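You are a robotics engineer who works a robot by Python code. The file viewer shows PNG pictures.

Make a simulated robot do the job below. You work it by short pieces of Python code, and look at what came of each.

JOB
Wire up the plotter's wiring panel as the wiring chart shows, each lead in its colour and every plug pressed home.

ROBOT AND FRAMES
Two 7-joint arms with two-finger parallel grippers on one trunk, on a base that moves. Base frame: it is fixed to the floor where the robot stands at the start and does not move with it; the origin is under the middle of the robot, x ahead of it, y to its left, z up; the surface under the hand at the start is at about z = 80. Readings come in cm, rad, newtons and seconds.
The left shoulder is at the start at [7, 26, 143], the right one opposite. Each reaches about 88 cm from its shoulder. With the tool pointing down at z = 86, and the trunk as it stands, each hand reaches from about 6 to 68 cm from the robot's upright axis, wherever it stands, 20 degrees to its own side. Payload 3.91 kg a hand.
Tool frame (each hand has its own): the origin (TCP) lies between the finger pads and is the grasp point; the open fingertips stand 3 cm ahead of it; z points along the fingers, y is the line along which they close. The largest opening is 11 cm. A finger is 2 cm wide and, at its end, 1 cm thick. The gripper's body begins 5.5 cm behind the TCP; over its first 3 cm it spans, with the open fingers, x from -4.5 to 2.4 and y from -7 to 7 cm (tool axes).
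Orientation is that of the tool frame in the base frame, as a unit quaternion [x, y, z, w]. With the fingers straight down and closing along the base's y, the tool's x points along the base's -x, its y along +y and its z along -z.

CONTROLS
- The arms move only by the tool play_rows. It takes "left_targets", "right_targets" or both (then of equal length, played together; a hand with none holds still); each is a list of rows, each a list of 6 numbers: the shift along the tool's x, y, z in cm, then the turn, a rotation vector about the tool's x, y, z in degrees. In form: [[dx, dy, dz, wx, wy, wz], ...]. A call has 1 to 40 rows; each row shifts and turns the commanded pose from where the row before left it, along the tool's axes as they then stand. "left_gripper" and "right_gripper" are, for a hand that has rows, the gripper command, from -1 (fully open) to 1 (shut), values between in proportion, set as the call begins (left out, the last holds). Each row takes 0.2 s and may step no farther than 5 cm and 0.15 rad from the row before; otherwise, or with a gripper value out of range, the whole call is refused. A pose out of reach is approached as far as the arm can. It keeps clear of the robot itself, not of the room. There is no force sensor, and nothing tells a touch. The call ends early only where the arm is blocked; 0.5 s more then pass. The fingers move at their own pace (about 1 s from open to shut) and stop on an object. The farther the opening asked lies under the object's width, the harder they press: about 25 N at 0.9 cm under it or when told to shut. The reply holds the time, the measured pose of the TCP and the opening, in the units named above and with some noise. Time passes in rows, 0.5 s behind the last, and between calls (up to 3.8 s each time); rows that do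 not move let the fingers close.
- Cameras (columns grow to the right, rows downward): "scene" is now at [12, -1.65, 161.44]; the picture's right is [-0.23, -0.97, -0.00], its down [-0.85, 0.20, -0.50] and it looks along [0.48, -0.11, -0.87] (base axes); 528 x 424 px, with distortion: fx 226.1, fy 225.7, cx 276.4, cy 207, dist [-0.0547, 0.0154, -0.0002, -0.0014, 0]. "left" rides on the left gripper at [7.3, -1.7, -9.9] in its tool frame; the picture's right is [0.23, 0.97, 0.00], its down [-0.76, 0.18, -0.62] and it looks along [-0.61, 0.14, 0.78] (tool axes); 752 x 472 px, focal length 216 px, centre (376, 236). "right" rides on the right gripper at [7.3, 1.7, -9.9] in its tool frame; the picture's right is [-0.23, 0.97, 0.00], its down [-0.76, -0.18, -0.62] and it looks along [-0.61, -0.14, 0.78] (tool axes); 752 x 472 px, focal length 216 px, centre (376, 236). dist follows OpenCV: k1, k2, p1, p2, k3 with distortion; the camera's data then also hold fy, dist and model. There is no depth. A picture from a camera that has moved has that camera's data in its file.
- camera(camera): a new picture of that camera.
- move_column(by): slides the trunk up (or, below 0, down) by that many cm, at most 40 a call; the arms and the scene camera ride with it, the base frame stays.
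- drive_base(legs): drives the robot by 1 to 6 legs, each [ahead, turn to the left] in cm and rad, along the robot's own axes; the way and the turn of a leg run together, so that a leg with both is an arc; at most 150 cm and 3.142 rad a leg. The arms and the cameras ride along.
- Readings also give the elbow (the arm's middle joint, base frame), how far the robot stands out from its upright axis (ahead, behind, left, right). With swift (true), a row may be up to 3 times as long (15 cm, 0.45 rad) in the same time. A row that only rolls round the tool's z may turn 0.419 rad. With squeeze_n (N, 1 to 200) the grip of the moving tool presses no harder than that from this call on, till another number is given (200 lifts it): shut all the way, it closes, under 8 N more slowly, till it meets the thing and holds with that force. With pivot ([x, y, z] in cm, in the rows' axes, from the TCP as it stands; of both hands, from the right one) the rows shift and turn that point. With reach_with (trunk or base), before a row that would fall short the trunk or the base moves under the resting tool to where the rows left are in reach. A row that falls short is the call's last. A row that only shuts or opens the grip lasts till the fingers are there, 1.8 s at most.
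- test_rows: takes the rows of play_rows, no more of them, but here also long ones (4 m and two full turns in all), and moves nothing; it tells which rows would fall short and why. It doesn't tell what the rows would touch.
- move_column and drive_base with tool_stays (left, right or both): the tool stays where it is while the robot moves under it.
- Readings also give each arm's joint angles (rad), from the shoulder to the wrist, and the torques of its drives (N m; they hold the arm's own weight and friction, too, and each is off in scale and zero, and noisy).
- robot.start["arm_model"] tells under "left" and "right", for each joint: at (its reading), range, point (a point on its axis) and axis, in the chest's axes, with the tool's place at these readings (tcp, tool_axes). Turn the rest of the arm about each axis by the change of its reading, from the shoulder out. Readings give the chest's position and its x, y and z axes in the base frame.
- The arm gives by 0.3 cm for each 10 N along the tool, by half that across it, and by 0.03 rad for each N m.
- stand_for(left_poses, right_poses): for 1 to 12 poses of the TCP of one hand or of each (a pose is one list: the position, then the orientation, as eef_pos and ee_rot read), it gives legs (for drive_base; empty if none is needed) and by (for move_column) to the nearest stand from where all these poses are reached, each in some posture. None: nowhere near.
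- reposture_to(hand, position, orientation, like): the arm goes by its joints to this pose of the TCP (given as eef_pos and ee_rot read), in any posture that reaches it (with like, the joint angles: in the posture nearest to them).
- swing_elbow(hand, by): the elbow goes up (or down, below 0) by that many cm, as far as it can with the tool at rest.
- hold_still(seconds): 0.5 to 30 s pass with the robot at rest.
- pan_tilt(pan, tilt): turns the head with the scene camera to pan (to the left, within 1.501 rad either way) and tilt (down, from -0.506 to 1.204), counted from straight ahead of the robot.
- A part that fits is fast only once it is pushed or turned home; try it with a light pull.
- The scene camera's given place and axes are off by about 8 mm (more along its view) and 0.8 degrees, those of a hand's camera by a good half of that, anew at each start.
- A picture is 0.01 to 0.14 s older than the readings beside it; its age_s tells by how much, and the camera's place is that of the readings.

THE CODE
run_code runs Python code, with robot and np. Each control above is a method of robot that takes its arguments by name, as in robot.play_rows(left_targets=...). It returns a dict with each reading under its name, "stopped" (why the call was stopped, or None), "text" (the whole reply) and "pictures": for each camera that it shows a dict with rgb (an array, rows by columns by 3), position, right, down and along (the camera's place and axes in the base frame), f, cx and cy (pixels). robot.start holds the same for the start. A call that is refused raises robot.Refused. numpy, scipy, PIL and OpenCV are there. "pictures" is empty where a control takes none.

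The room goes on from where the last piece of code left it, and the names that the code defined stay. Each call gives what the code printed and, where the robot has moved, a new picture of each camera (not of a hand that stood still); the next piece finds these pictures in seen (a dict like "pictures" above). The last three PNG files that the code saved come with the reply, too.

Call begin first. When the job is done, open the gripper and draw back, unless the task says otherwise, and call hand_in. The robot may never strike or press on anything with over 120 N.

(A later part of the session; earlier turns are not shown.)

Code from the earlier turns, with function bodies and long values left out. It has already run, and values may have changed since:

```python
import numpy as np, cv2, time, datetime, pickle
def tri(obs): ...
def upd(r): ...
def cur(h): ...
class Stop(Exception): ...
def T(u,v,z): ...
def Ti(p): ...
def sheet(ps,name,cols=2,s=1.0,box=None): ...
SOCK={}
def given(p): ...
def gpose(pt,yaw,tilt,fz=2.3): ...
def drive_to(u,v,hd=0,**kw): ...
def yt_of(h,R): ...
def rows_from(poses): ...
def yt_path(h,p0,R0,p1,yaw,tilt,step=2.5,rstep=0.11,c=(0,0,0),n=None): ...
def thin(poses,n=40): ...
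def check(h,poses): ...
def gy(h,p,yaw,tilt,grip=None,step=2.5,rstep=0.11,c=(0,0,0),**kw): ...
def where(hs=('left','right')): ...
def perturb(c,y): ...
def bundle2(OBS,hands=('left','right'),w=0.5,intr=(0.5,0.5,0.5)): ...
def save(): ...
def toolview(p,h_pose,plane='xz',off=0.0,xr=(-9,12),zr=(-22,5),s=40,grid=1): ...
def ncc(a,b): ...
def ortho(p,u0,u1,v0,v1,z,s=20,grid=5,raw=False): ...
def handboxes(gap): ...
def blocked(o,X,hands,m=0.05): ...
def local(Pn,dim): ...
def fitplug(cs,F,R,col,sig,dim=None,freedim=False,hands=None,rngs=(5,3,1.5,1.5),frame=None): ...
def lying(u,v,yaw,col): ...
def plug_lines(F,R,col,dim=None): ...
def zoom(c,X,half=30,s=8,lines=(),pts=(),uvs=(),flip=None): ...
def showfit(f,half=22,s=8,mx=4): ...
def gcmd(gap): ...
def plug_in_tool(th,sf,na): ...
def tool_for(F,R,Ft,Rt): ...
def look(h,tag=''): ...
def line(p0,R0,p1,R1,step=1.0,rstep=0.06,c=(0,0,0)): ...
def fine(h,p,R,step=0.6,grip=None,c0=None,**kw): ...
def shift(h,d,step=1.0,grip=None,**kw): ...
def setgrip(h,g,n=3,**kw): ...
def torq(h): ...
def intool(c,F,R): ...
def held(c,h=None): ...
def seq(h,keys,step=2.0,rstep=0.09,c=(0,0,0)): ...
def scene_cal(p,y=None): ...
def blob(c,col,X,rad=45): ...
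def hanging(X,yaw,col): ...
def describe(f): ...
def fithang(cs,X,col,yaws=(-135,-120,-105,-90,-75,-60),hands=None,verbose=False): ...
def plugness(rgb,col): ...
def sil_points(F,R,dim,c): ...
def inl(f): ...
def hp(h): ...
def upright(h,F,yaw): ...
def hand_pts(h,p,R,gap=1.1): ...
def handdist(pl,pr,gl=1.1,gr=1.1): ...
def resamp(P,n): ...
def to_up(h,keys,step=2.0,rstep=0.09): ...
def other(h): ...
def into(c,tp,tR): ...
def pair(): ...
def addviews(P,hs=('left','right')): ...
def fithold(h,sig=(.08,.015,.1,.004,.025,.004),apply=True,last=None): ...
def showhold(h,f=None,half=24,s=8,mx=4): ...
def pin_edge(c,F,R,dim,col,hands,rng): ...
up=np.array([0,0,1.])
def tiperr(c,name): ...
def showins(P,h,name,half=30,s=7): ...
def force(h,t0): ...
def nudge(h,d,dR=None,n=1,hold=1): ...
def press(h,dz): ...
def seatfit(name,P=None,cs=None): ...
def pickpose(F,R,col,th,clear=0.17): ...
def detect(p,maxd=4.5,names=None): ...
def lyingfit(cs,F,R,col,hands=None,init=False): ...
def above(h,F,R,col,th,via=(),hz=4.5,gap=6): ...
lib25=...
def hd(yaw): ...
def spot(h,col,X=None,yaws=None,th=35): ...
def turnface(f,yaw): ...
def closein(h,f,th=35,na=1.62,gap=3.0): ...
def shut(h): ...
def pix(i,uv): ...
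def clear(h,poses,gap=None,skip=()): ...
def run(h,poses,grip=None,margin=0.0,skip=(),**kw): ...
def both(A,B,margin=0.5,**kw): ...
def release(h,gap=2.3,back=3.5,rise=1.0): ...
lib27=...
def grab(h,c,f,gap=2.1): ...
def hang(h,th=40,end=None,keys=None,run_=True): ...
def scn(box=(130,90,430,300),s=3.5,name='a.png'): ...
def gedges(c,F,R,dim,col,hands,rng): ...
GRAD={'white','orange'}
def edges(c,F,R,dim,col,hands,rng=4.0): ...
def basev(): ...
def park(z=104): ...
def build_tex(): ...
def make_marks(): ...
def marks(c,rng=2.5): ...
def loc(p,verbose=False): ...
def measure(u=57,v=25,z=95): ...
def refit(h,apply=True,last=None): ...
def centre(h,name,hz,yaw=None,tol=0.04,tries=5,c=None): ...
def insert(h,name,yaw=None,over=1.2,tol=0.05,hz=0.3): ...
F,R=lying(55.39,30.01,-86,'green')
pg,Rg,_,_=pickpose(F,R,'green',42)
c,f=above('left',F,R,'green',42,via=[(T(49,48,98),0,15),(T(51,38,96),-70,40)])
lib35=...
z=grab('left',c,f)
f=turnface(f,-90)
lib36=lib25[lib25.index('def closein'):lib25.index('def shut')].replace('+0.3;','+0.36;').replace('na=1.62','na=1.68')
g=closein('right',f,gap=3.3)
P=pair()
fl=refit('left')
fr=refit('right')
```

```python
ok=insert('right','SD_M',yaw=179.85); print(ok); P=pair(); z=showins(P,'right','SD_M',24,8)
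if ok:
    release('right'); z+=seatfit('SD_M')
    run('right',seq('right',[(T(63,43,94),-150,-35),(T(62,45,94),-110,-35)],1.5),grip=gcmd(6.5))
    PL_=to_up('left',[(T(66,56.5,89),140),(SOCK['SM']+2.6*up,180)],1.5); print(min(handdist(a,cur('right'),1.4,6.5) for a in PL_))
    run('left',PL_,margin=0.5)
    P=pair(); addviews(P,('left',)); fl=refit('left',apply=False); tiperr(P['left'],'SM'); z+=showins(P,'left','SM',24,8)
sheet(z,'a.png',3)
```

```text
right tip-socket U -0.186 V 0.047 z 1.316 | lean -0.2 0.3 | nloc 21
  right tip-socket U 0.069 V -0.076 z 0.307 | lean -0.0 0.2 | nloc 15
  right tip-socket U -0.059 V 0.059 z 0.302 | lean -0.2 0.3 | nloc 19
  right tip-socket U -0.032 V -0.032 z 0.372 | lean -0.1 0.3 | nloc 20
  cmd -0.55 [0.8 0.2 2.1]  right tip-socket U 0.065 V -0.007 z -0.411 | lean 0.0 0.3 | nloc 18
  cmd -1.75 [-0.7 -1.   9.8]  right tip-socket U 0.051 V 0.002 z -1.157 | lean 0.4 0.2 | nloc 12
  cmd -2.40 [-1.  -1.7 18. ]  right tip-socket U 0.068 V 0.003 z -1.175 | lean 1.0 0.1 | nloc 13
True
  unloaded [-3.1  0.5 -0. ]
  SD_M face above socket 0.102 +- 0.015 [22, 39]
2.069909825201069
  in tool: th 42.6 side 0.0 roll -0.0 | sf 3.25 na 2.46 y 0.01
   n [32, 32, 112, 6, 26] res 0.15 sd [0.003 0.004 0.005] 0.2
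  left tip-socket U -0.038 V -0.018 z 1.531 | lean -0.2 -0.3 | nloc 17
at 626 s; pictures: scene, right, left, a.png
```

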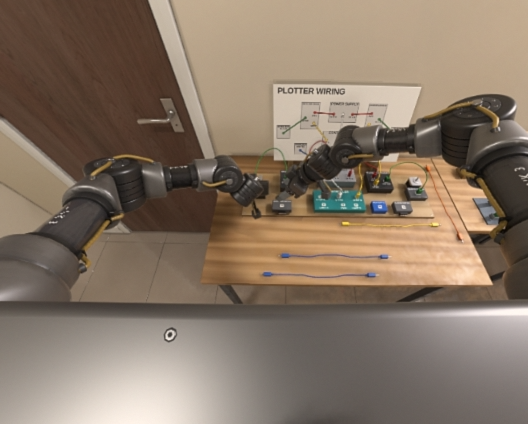

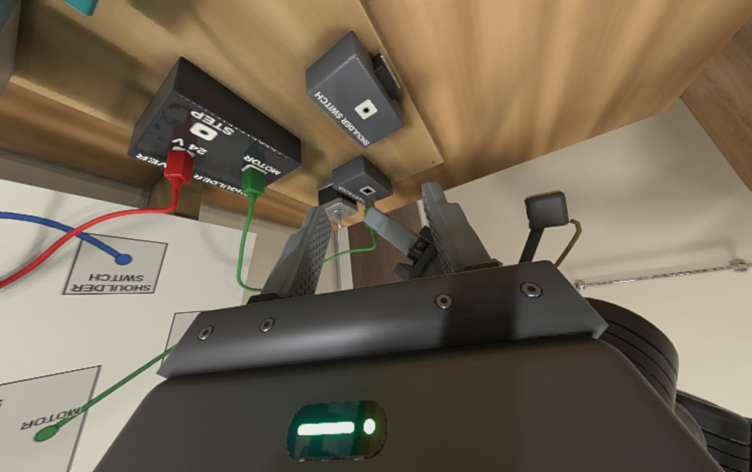

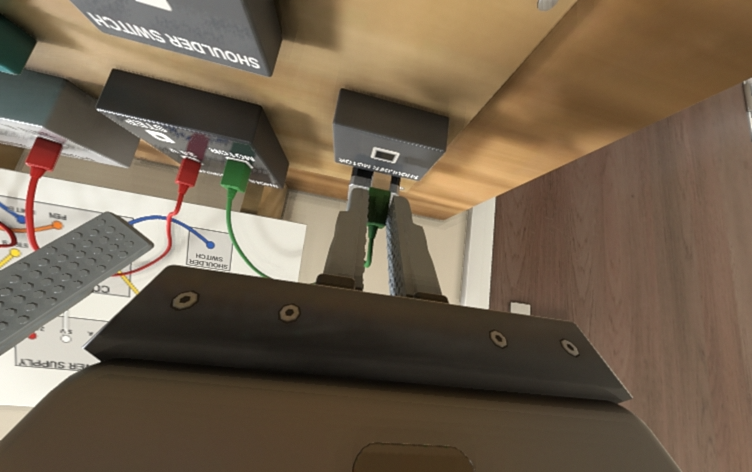

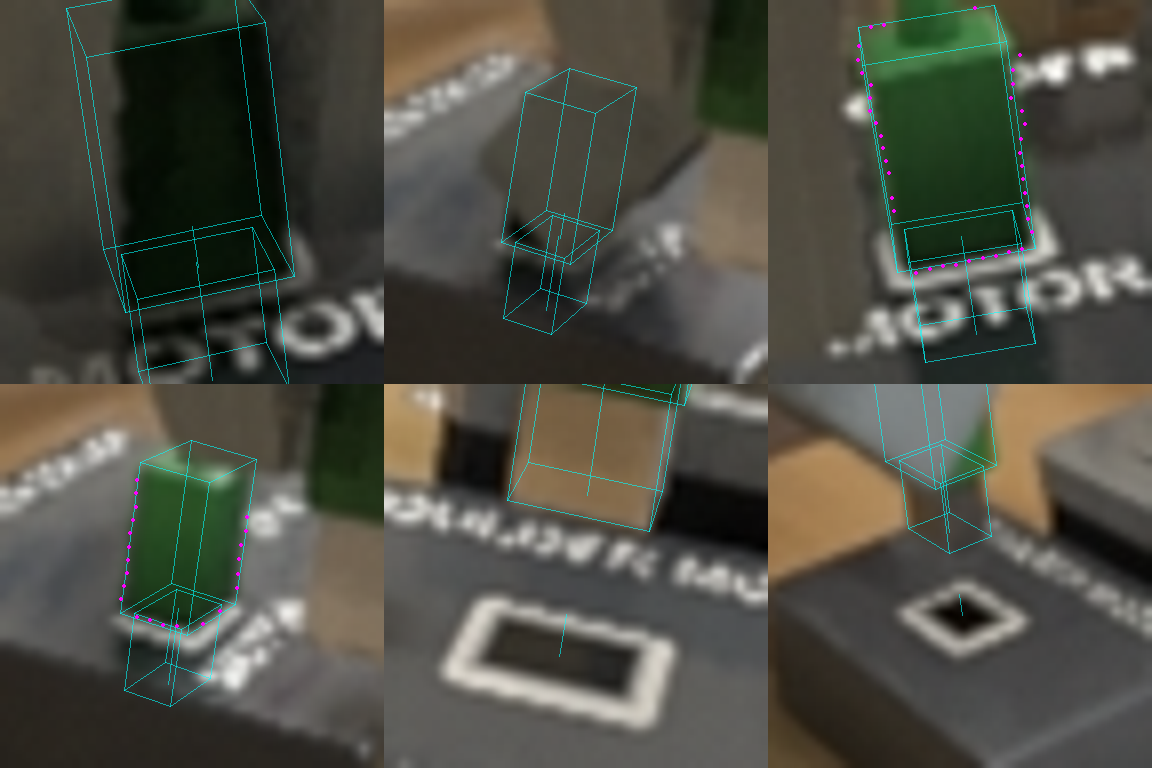

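```python
shift('right',(-1.5,-2,0))
ok=insert('left','SM',yaw=179.85); print(ok); P=pair(); z=showins(P,'left','SM',24,8)
if ok:
    release('left'); z+=seatfit('SM')
    shift('right',(-10,-5,7),1.5,grip=gcmd(3)); run('left',seq('left',[(T(58,62,98),140,-35)]))
sheet(z,'b.png',4); scn((210,110,430,250),5)
```

```text
left tip-socket U -0.053 V -0.014 z 1.555 | lean -0.2 -0.2 | nloc 18
  left tip-socket U 0.035 V -0.004 z 0.254 | lean -0.1 -0.2 | nloc 10
  cmd -0.55 [0.3 0.2 4.4]  left tip-socket U 0.050 V -0.029 z -0.508 | lean 0.3 -0.2 | nloc 9
  cmd -1.75 [-1.6  1.8 13.6]  left tip-socket U 0.023 V -0.083 z -1.143 | lean 0.7 -0.3 | nloc 1
  cmd -2.40 [-5.   3.  28.6]  left tip-socket U -0.042 V -0.107 z -1.317 | lean 1.5 -0.2 | nloc 0
True
  unloaded [-4.   1.1  8.4]
  SM face above socket 0.076 +- 0.015 [39, 21]
  (off by 0.43 cm 0.00 deg) [0.319 0.251 0.14 ]
at 640 s; pictures: scene, right, left, b.png, a.png
```

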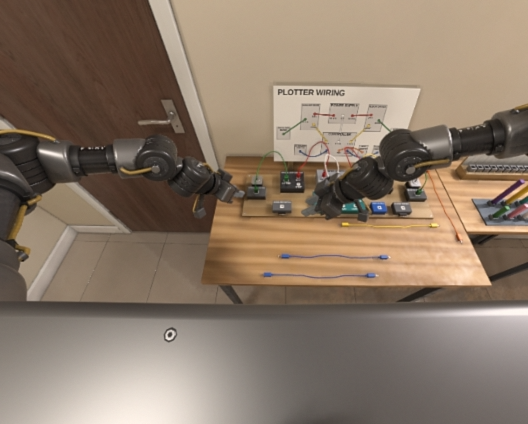

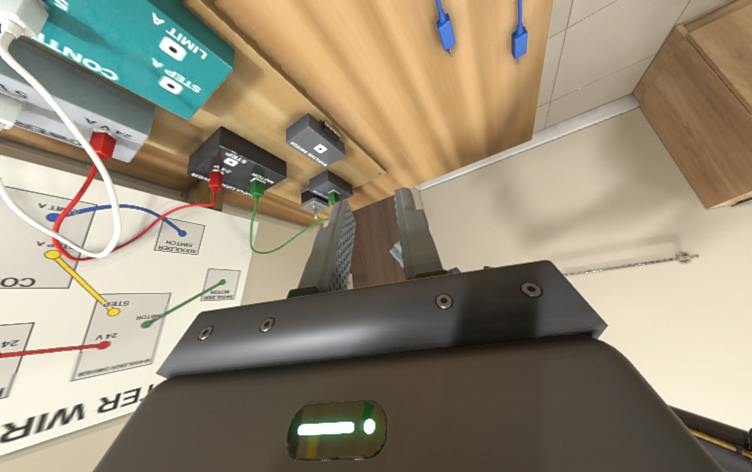

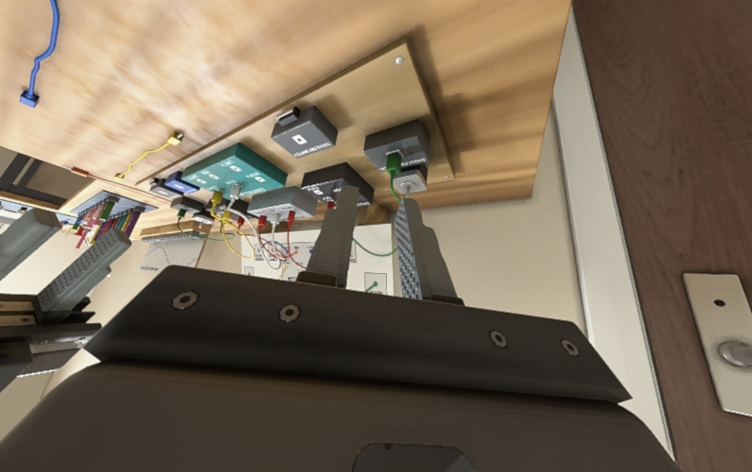

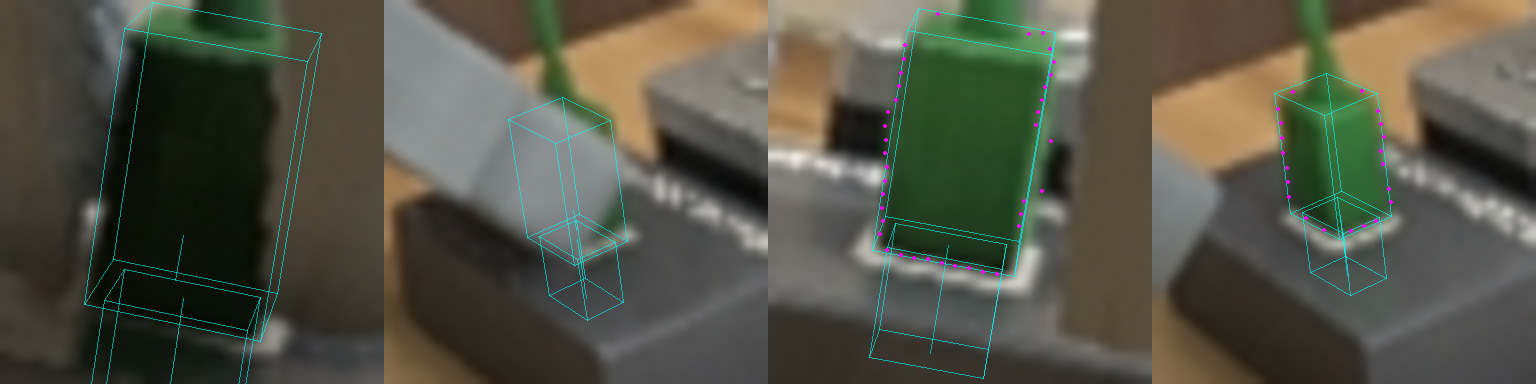

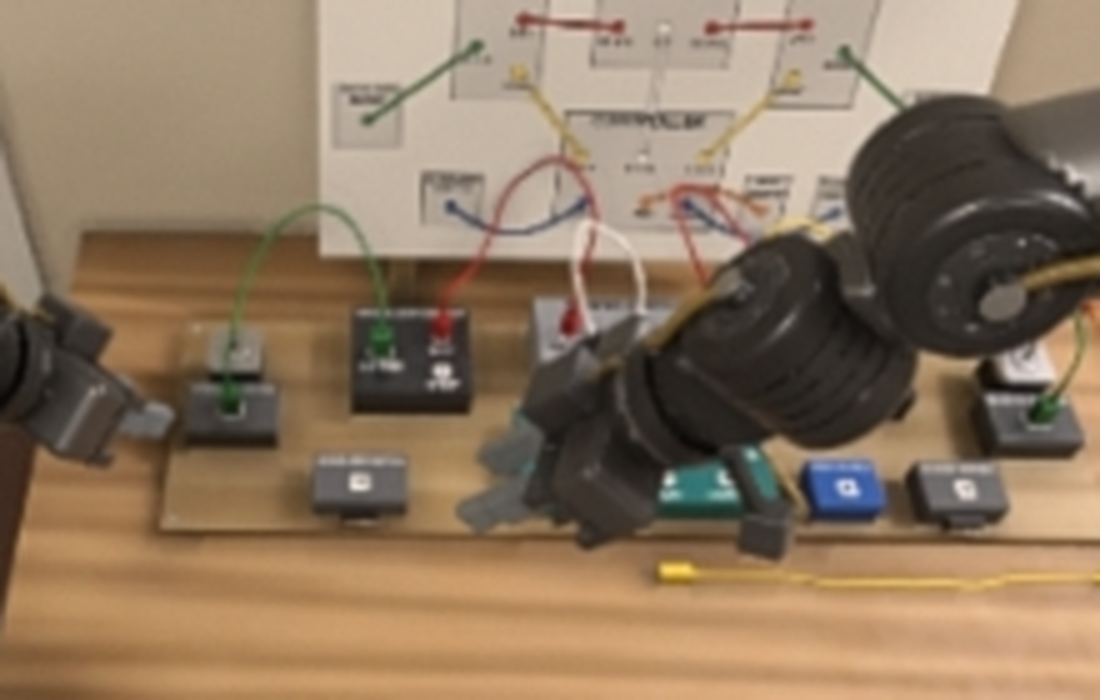

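```python
park(); r=drive_to(5,35)
F,R=lying(56.1,24.43,90.2,'yellow')
for th in (40,42,44): 
    pg,Rg,_,_=pickpose(F,R,'yellow',th); print(th,clear('right',[(pg,Rg)],2.0,skip=('table','panel')),clear('right',[(pg,Rg)],1.9,skip=('table',)))
c,f=above('right',F,R,'yellow',43,via=[(T(48,14,99),0,15),(T(51,18,97),70,40)],gap=5)
where(); sheet(showfit(f),'b.png')
```

```text
legs [[0, -1.4974692865251855], [11.726848812529152, 0], [0, 1.4806276320305916]]
base [ 4.324 35.486] -0.6393261038085498 None []
40 (0.78, 'ctrl', 0) (0.29, 'panel', 0)
42 (1.02, 'ctrl', 0) (0.29, 'panel', 0)
44 (1.27, 'ctrl', 0) (0.29, 'panel', 0)
  lying F [56.07 24.45 80.57] yaw 89.1 [29] res 0.30
left [ 51.49  53.67 103.86] [ 87.7 -19.9] gap 3.02 q [ 1.65  0.72 -1.85  2.02 -1.01  0.07  1.27] elbow [ 43.  84. 134.]
right [56.31 21.36 87.49] [90.4 46.8] gap 4.99 q [ 1.27  0.59 -2.07  1.44 -0.26  0.37 -2.23] elbow [ 42.  -9. 122.]
at 660 s; pictures: scene, right, left, b.png
```

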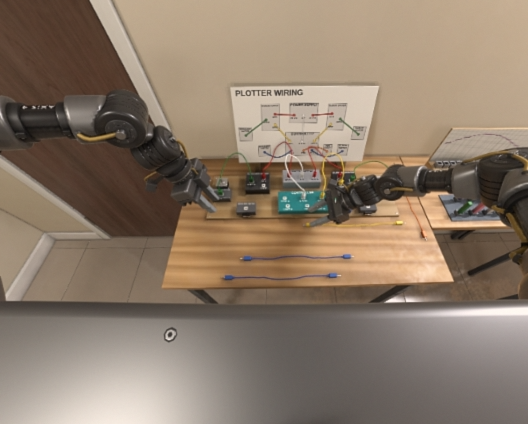

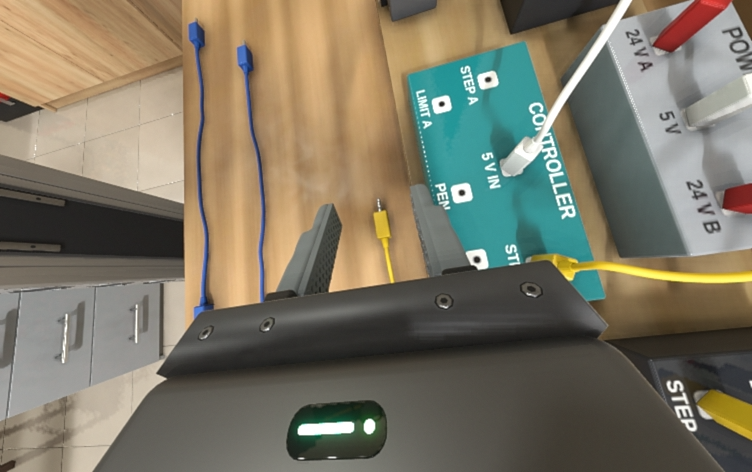

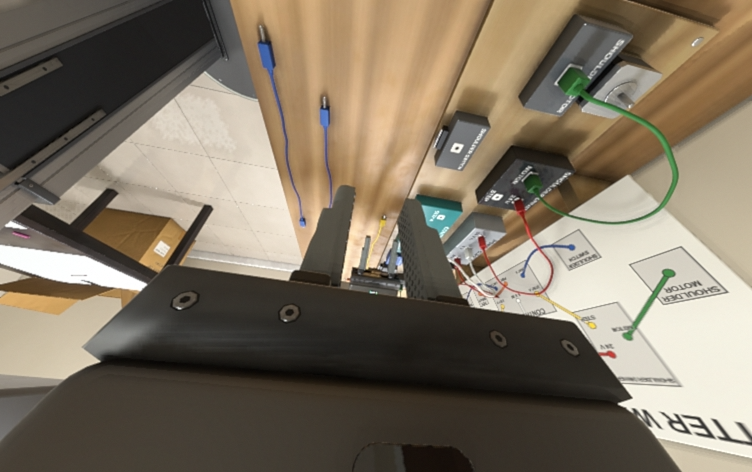

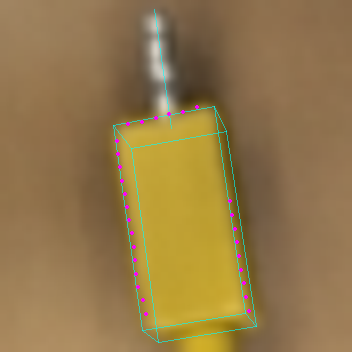

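```python
f['th']=42; f['F'],f['R']=lying(56.08,24.45,90,'yellow')
z=grab('right',c,f,gap=1.8)
P=hang('right',th=42,end=(49,23,119),keys=[(T(54,16,98),90,48),(T(52,9,109),90,48),(T(50,5,119),85,42)],run_=False); print(check('right',P),clear('right',P))
run('right',P); upd(robot.hold_still(seconds=2))
f=spot('left','yellow'); f=turnface(f,90); describe(f)
g=closein('left',f); sheet([z]+showfit(g,28,7)[:3],'a.png',4)
```

```text
fine right err [-0.101 -0.014  0.073] 0.33 deg nloc 19
  refit [ 0.01 -0.  ] [17] 0.1
 fine right err [ 0.028 -0.117 -0.038] 0.58 deg nloc 15
  refit [-0.01  0.03] [28] 0.24
  in tool: th 41.6 side -0.8 roll 0.0 | sf 3.34 na 2.38 y -0.02
  gap 1.1
(True, 'every row is in reach') (2.09, 'panel', 0)
  hanging at [49.85 28.45 90.99] [0.8 0.8]
  F [49.88 28.43 89.76] lean U -1.0 V -1.1 face yaw 104.5 n [30, 40] res 0.09 sd [0.02 0.01 0.02] [1.4 1.1 0.4]
  F [49.88 28.43 89.76] lean U -1.0 V -1.1 face yaw 104.5 n [30, 40] res 0.09 sd [0.02 0.01 0.02] [1.4 1.1 0.4]
  F [49.88 28.42 89.74] lean U -0.9 V -0.7 face yaw 106.4 n [28, 42, 46] res 0.14 sd [0.02 0.01 0.02] [0.8 1.  0.3]
 fine left err [ 0.059  0.021 -0.041] 0.12 deg nloc 22
  F [49.89 28.43 89.73] lean U -0.9 V 0.3 face yaw 109.0 n [28, 38, 47, 60] res 0.16 sd [0.01 0.   0.02] [0.5 1.  0.2]
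  in tool: th 35.8 side 0.2 roll 2.7 | sf 3.41 na 1.74 y -0.05
at 692 s; pictures: scene, right, left, a.png
```

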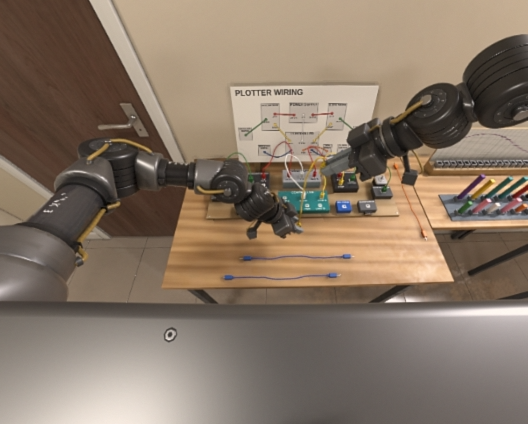

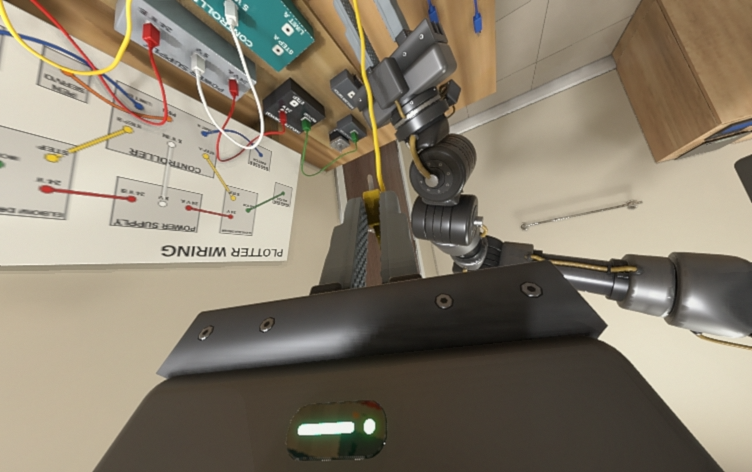

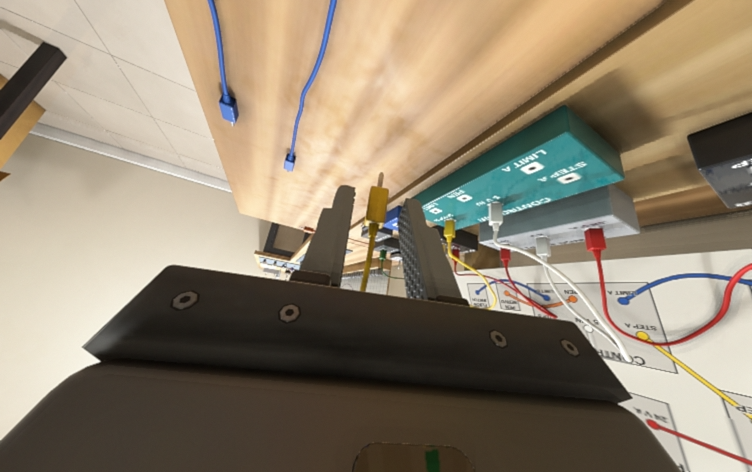

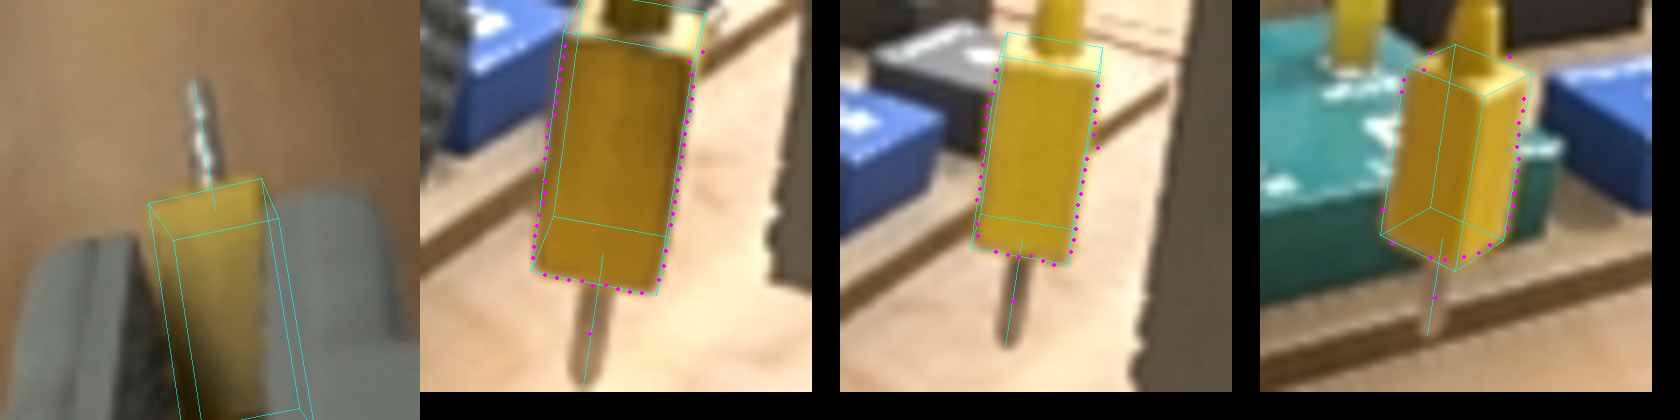

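```python
P=pair()
def densify(pts,n=12):
    pts=np.array(pts,float); t=np.linspace(0,len(pts)-1,n*len(pts)); return np.c_[np.interp(t,np.arange(len(pts)),pts[:,0]),np.interp(t,np.arange(len(pts)),pts[:,1])]
B=densify([(231,15),(236,38),(245,68),(256,100),(262,125),(258,141),(243,147),(222,132),(205,103),(197,80)])
for uv in [(497,238),(540,262),(580,300),(610,335),(628,358)]:
    res=sorted([(sum(e),Ti(X).round(1).tolist()) for X,e in (tri([(P['left'],uv),(P['right'],b)]) for b in B[:70])])[0]; print(uv,res)
shut('left'); measure(54,35,95); fl=refit('left'); fr=refit('right')
sheet(showhold('left',fl)+showhold('right',fr),'a.png',3)
```

```text
(497, 238) (0.7228381101793189, [65.9, 25.3, 88.0])
(540, 262) (0.8005174272836229, [68.2, 28.2, 90.4])
(580, 300) (0.2662835143510194, [69.5, 30.4, 93.8])
(610, 335) (0.7921921908773462, [70.8, 31.5, 96.3])
(628, 358) (4.96091251928717, [72.6, 31.7, 97.7])
  gap 1.1
  hands at least 6.7 cm apart
  hands at least 3.6 cm apart
  nloc 24 30
  in tool: th 36.9 side 0.0 roll -0.0 | sf 3.39 na 1.87 y 0.00
   n [26, 21, 16] res 0.20 sd [0.012 0.006 0.009] 0.5
  in tool: th 41.3 side -0.0 roll -0.0 | sf 3.37 na 2.33 y -0.00
   n [31, 28, 22] res 0.11 sd [0.011 0.005 0.008] 0.5
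at 698 s; pictures: scene, right, left, a.png
```

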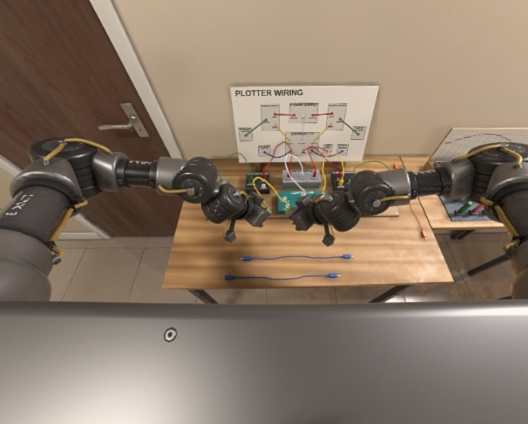

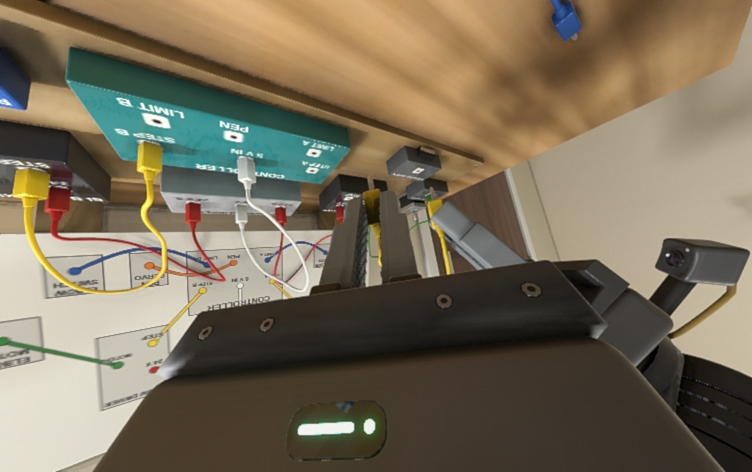

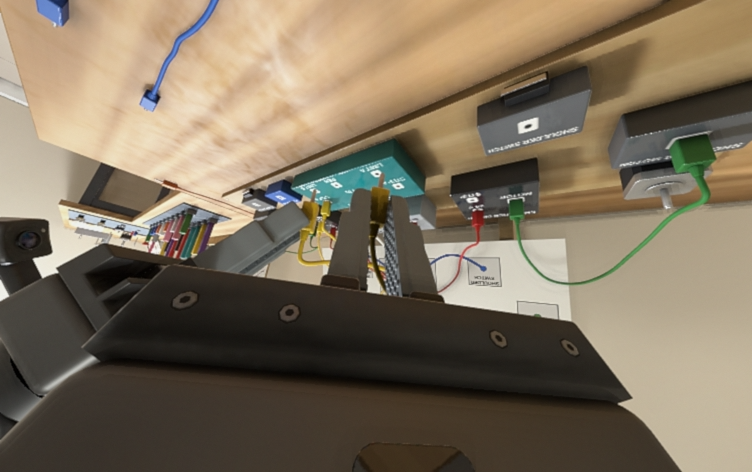

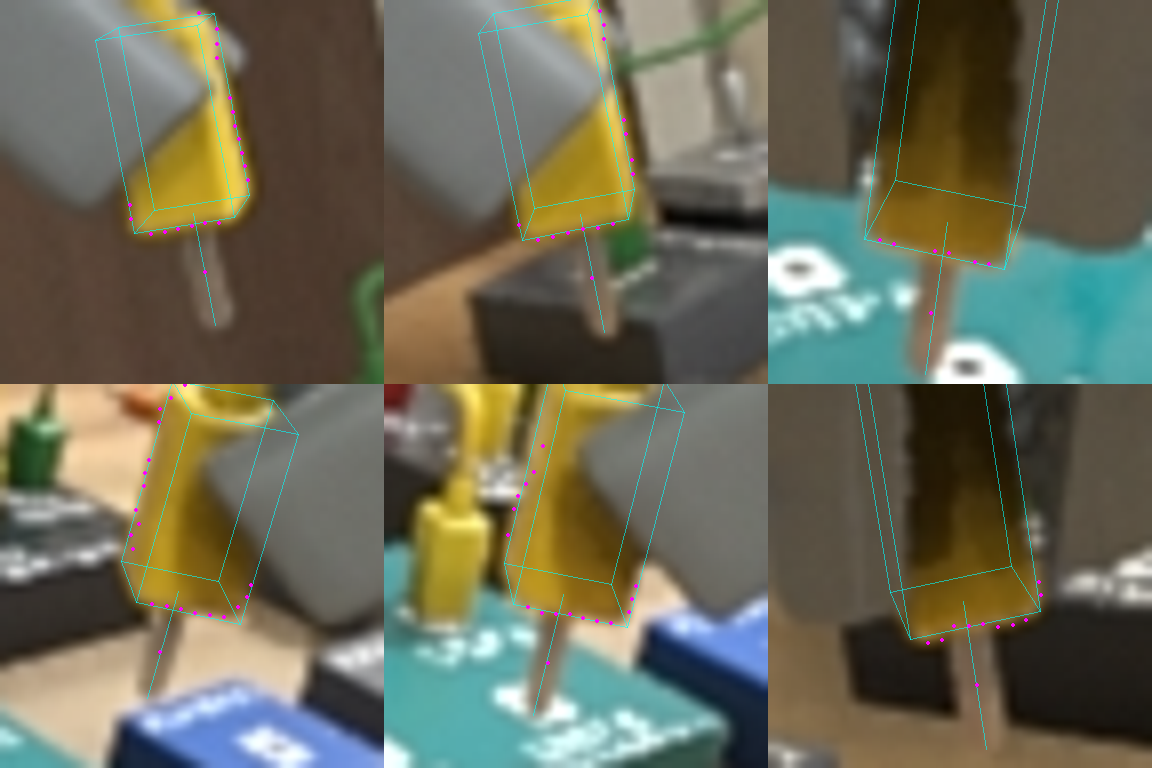

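```python
both(to_up('left',[(T(63,41,91),140),(SOCK['SD_ST']+3*up,146)]),to_up('right',[(T(60,31.5,91),-150),(SOCK['C_SA']+3*up,-152)]))
ok=insert('left','SD_ST'); print(ok); P=pair(); z=showins(P,'left','SD_ST',24,8)
if ok:
    release('left'); z+=seatfit('SD_ST')
    ok=insert('right','C_SA'); print(ok); P=pair(); z+=showins(P,'right','C_SA',24,8)
    if ok: release('right'); z+=seatfit('C_SA'); shift('left',(-10,6,9),1.5); shift('right',(-8,-5,9),1.5)
sheet(z,'b.png',4); scn((190,110,410,250),5)
```

```text
hands at least 3.6 cm apart
  left tip-socket U 0.035 V 0.195 z 1.575 | lean 0.2 0.2 | nloc 25
  left tip-socket U 0.012 V 0.039 z 0.420 | lean 0.1 0.2 | nloc 21
  cmd -0.55 [-1.5  2.1  4.8]  left tip-socket U -0.029 V -0.020 z -0.415 | lean 0.3 0.2 | nloc 21
  cmd -1.97 [-5.4  5.1 16.4]  left tip-socket U 0.005 V -0.027 z -1.375 | lean 0.6 0.0 | nloc 17
  cmd -2.62 [-4.2  3.8 22.6]  left tip-socket U 0.032 V -0.040 z -1.386 | lean 1.1 -0.3 | nloc 20
True
  unloaded [ 3.4 -0.5 -2.2]
  SD_ST face above socket 0.078 +- 0.033 [27, 27]
  right tip-socket U -0.143 V 0.059 z 1.498 | lean -0.0 -0.2 | nloc 24
  right tip-socket U 0.062 V -0.003 z 0.213 | lean -0.1 -0.2 | nloc 24
  right tip-socket U 0.064 V -0.007 z 0.231 | lean -0.1 -0.2 | nloc 23
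  right tip-socket U -0.006 V -0.007 z 0.306 | lean -0.1 -0.2 | nloc 28
  cmd -0.55 [0.8 1.3 3.7]  right tip-socket U 0.010 V 0.002 z -0.332 | lean 0.2 0.1 | nloc 30
  cmd -1.97 [5.1 1.8 6.7]  right tip-socket U 0.017 V 0.011 z -1.370 | lean 0.7 0.2 | nloc 20
  cmd -2.62 [ 6.8  2.2 15.4]  right tip-socket U 0.037 V 0.028 z -1.372 | lean 1.3 0.5 | nloc 21
True
  unloaded [ 2.7  0.6 -2. ]
  C_SA face above socket 0.070 +- 0.012 [44, 29]
at 723 s; pictures: scene, right, left, b.png, a.png
```

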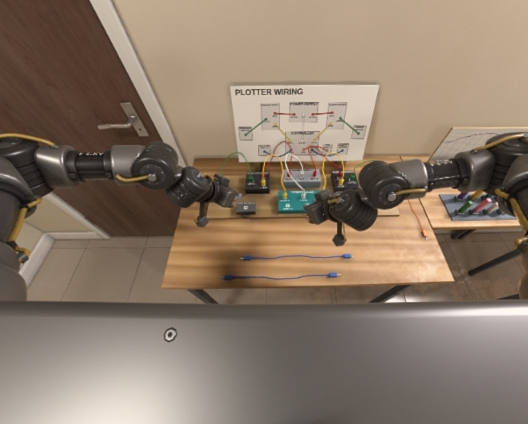

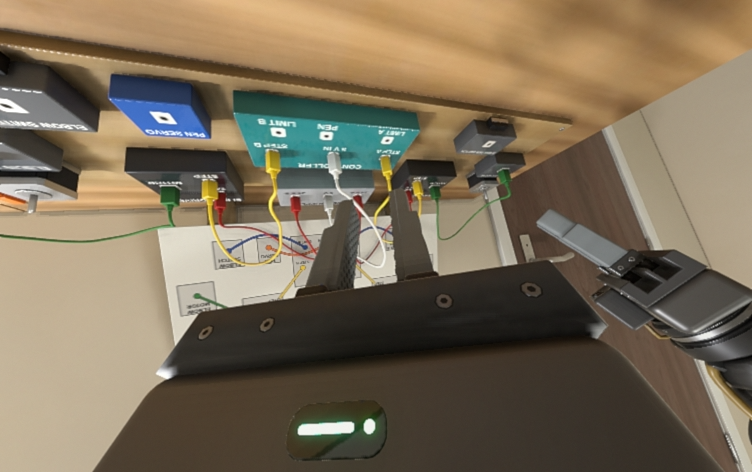

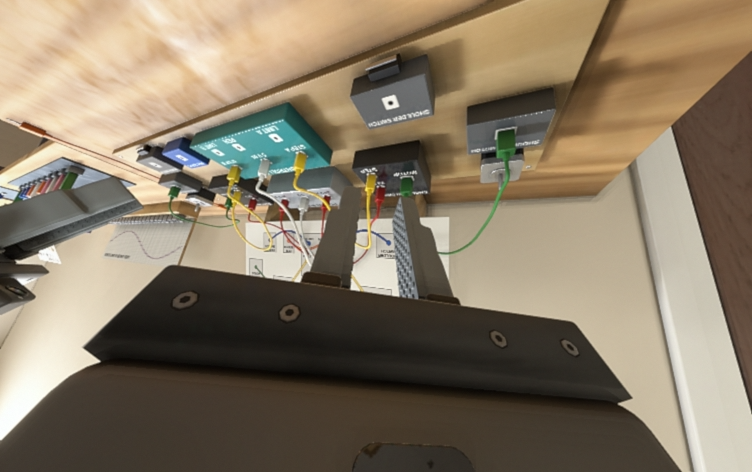

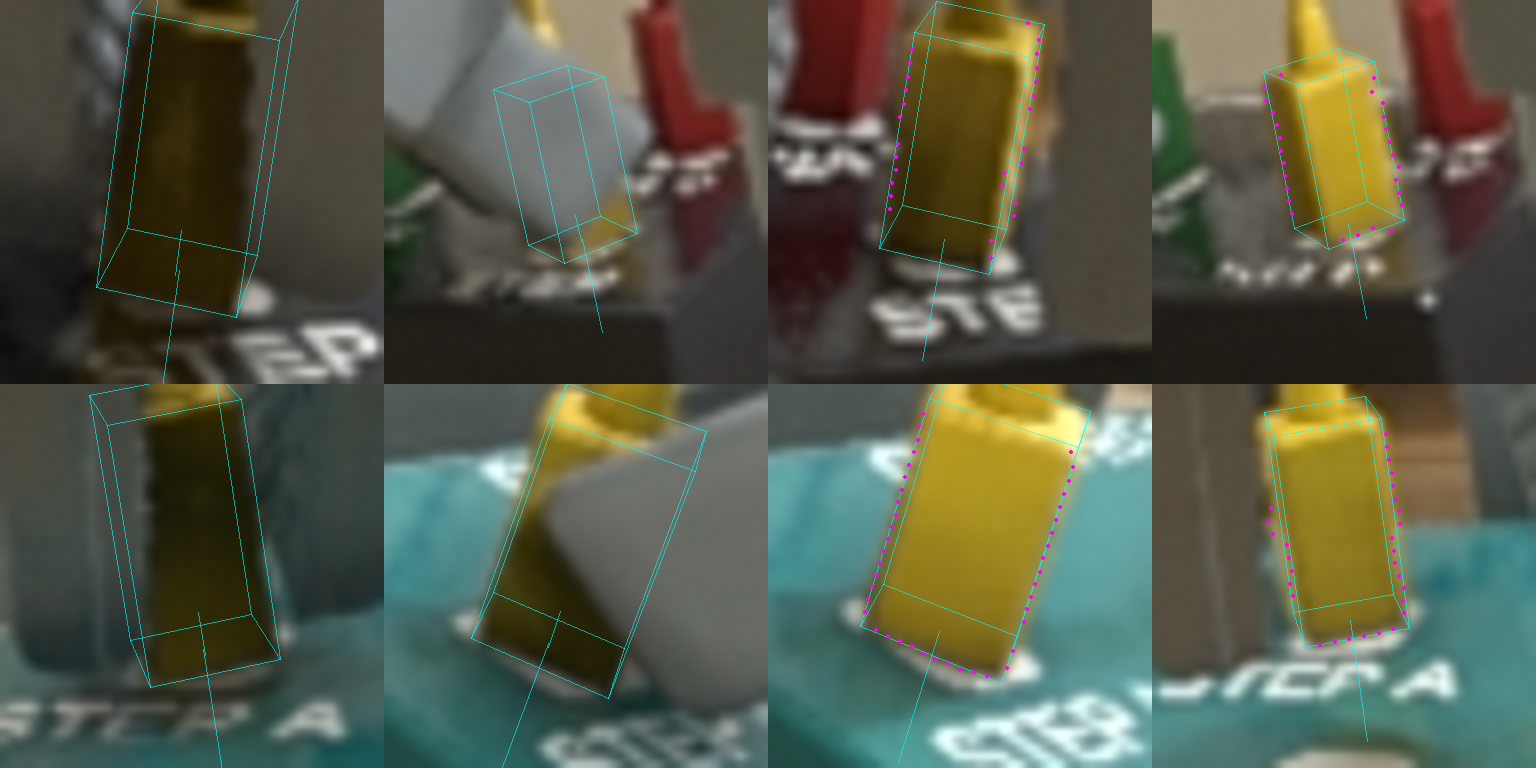

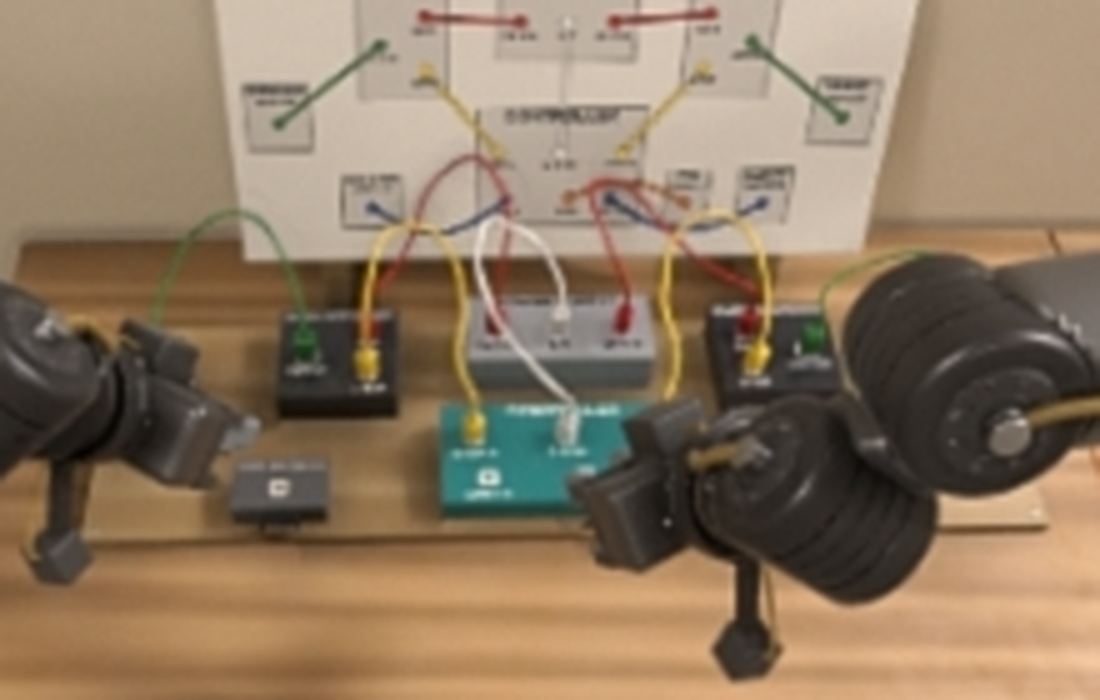

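```python
gy('left',T(52,66,102),100,-30)
F,R=lying(43.57,46.54,90.2,'blue')
c,f=above('right',F,R,'blue',40,via=[(T(48,22,99),-90,-15),(T(46,32,98),10,20)])
z=grab('right',c,f)
P=hang('right',th=40,end=(49,23,119),keys=[(T(44,39,98),90,50),(T(46,31,109),90,48),(T(49,25,119),85,42)],run_=False); print(check('right',P),clear('right',P))
run('right',P); upd(robot.hold_still(seconds=2))
f=spot('left','blue'); f=turnface(f,90); describe(f)
g=closein('left',f); sheet([z]+showfit(g,28,7)[:3],'a.png',4)
```

```text
lying F [43.51 46.49 80.57] yaw 89.8 [33] res 0.29
 fine right err [ 0.092  0.012 -0.043] 0.28 deg nloc 0
  refit [-0.03 -0.22] [21] 0.12
 fine right err [-0.043 -0.029 -0.034] 0.37 deg nloc 0
  refit [-0.03  0.19] [16] 0.38
  in tool: th 40.1 side -0.9 roll -0.0 | sf 3.28 na 2.33 y 0.22
  gap 1.11
(True, 'every row is in reach') (3.13, 'table', 0)
  hanging at [50.   28.77 91.04] [2.1 2. ]
  F [49.88 28.84 89.94] lean U 0.9 V -3.1 face yaw 69.9 n [40, 26] res 0.12 sd [0.02 0.01 0.02] [1.6 0.8 0.7]
  F [49.88 28.84 89.94] lean U 0.9 V -3.1 face yaw 69.9 n [40, 26] res 0.12 sd [0.02 0.01 0.02] [1.6 0.8 0.7]
  F [49.89 28.83 89.91] lean U 0.4 V -2.8 face yaw 71.1 n [39, 25, 28] res 0.12 sd [0.02 0.01 0.01] [1.5 0.6 0.5]
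 fine left err [-0.    -0.014  0.002] 0.22 deg nloc 23
  F [49.89 28.82 89.9 ] lean U -0.5 V -1.9 face yaw 74.9 n [40, 25, 35, 12] res 0.12 sd [0.02 0.01 0.01] [0.9 0.7 0.3]
  in tool: th 35.5 side -1.2 roll 4.0 | sf 3.45 na 1.71 y 0.01
at 767 s; pictures: scene, right, left, a.png
```

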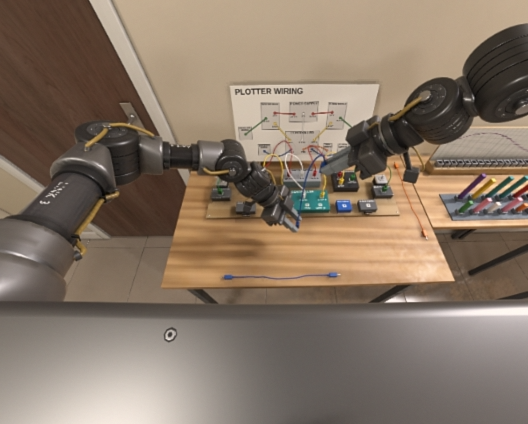

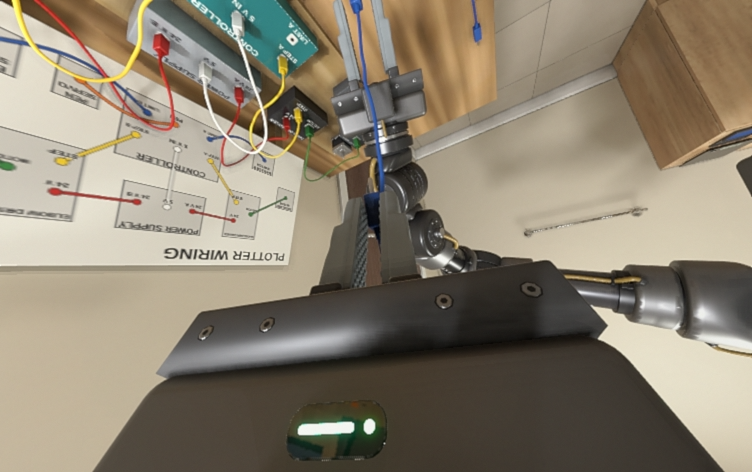

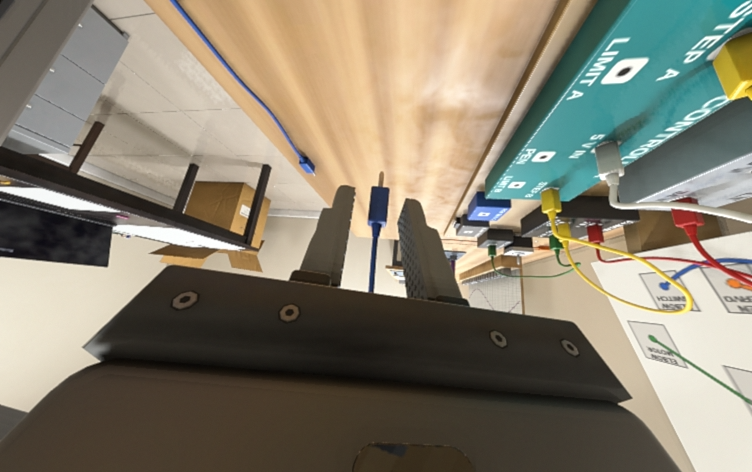

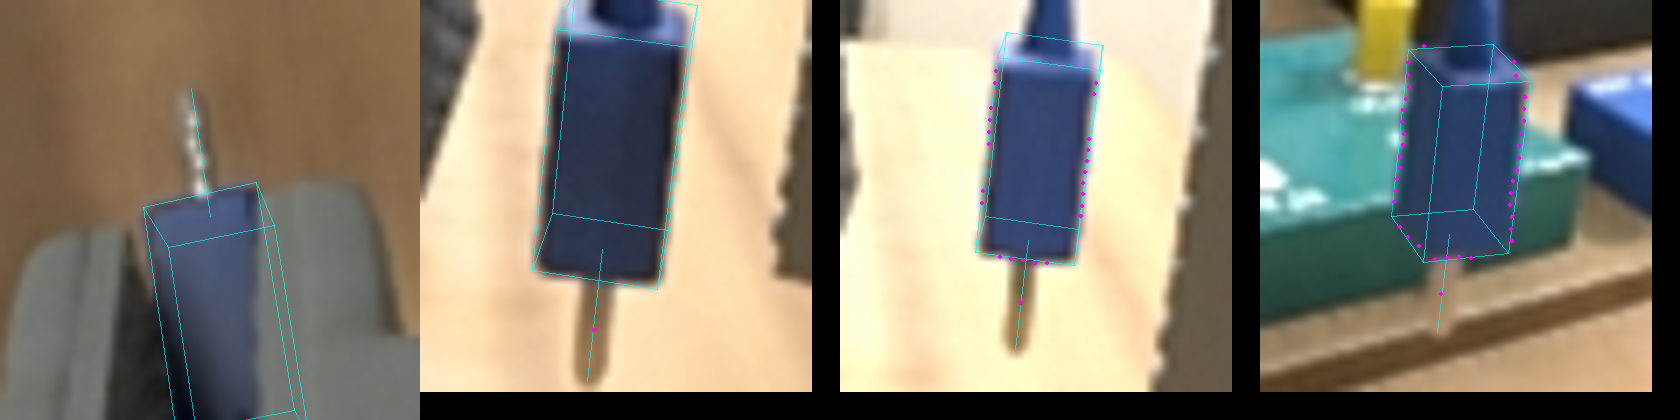

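```python
GRAD.add('blue')
shut('left'); measure(53,37,95); refit('left'); refit('right')
both(to_up('left',[(T(58,45,90),135),(SOCK['SS']+3*up,135)]),to_up('right',[(T(58,31.5,90),-140),(SOCK['C_LA']+3*up,-142)]))
P=pair(); addviews(P); fl=refit('left'); fr=refit('right'); tiperr(P['left'],'SS'); tiperr(P['right'],'C_LA')
sheet(showhold('left',fl)+showhold('right',fr),'a.png',4)
```

```text
gap 1.06
  hands at least 6.4 cm apart
  hands at least 3.5 cm apart
  nloc 13 27
  in tool: th 35.4 side 0.0 roll -0.0 | sf 3.49 na 1.79 y 0.00
   n [19, 21, 13] res 0.08 sd [0.014 0.005 0.009] 0.6
  in tool: th 39.4 side -0.0 roll -0.0 | sf 3.33 na 2.31 y -0.00
   n [30, 30, 8] res 0.16 sd [0.017 0.006 0.007] 0.4
  hands at least 3.2 cm apart
  in tool: th 35.2 side 0.0 roll -0.0 | sf 3.50 na 1.78 y 0.00
   n [19, 21, 20, 10] res 0.09 sd [0.012 0.005 0.007] 0.5
  in tool: th 39.3 side -0.0 roll -0.0 | sf 3.30 na 2.30 y -0.00
   n [30, 30, 22, 8] res 0.16 sd [0.013 0.006 0.006] 0.3
  left tip-socket U -0.068 V 0.264 z 1.734 | lean 0.1 0.1 | nloc 20
  right tip-socket U 0.007 V 0.001 z 1.510 | lean -0.1 -0.1 | nloc 32
at 775 s; pictures: scene, right, left, a.png
```

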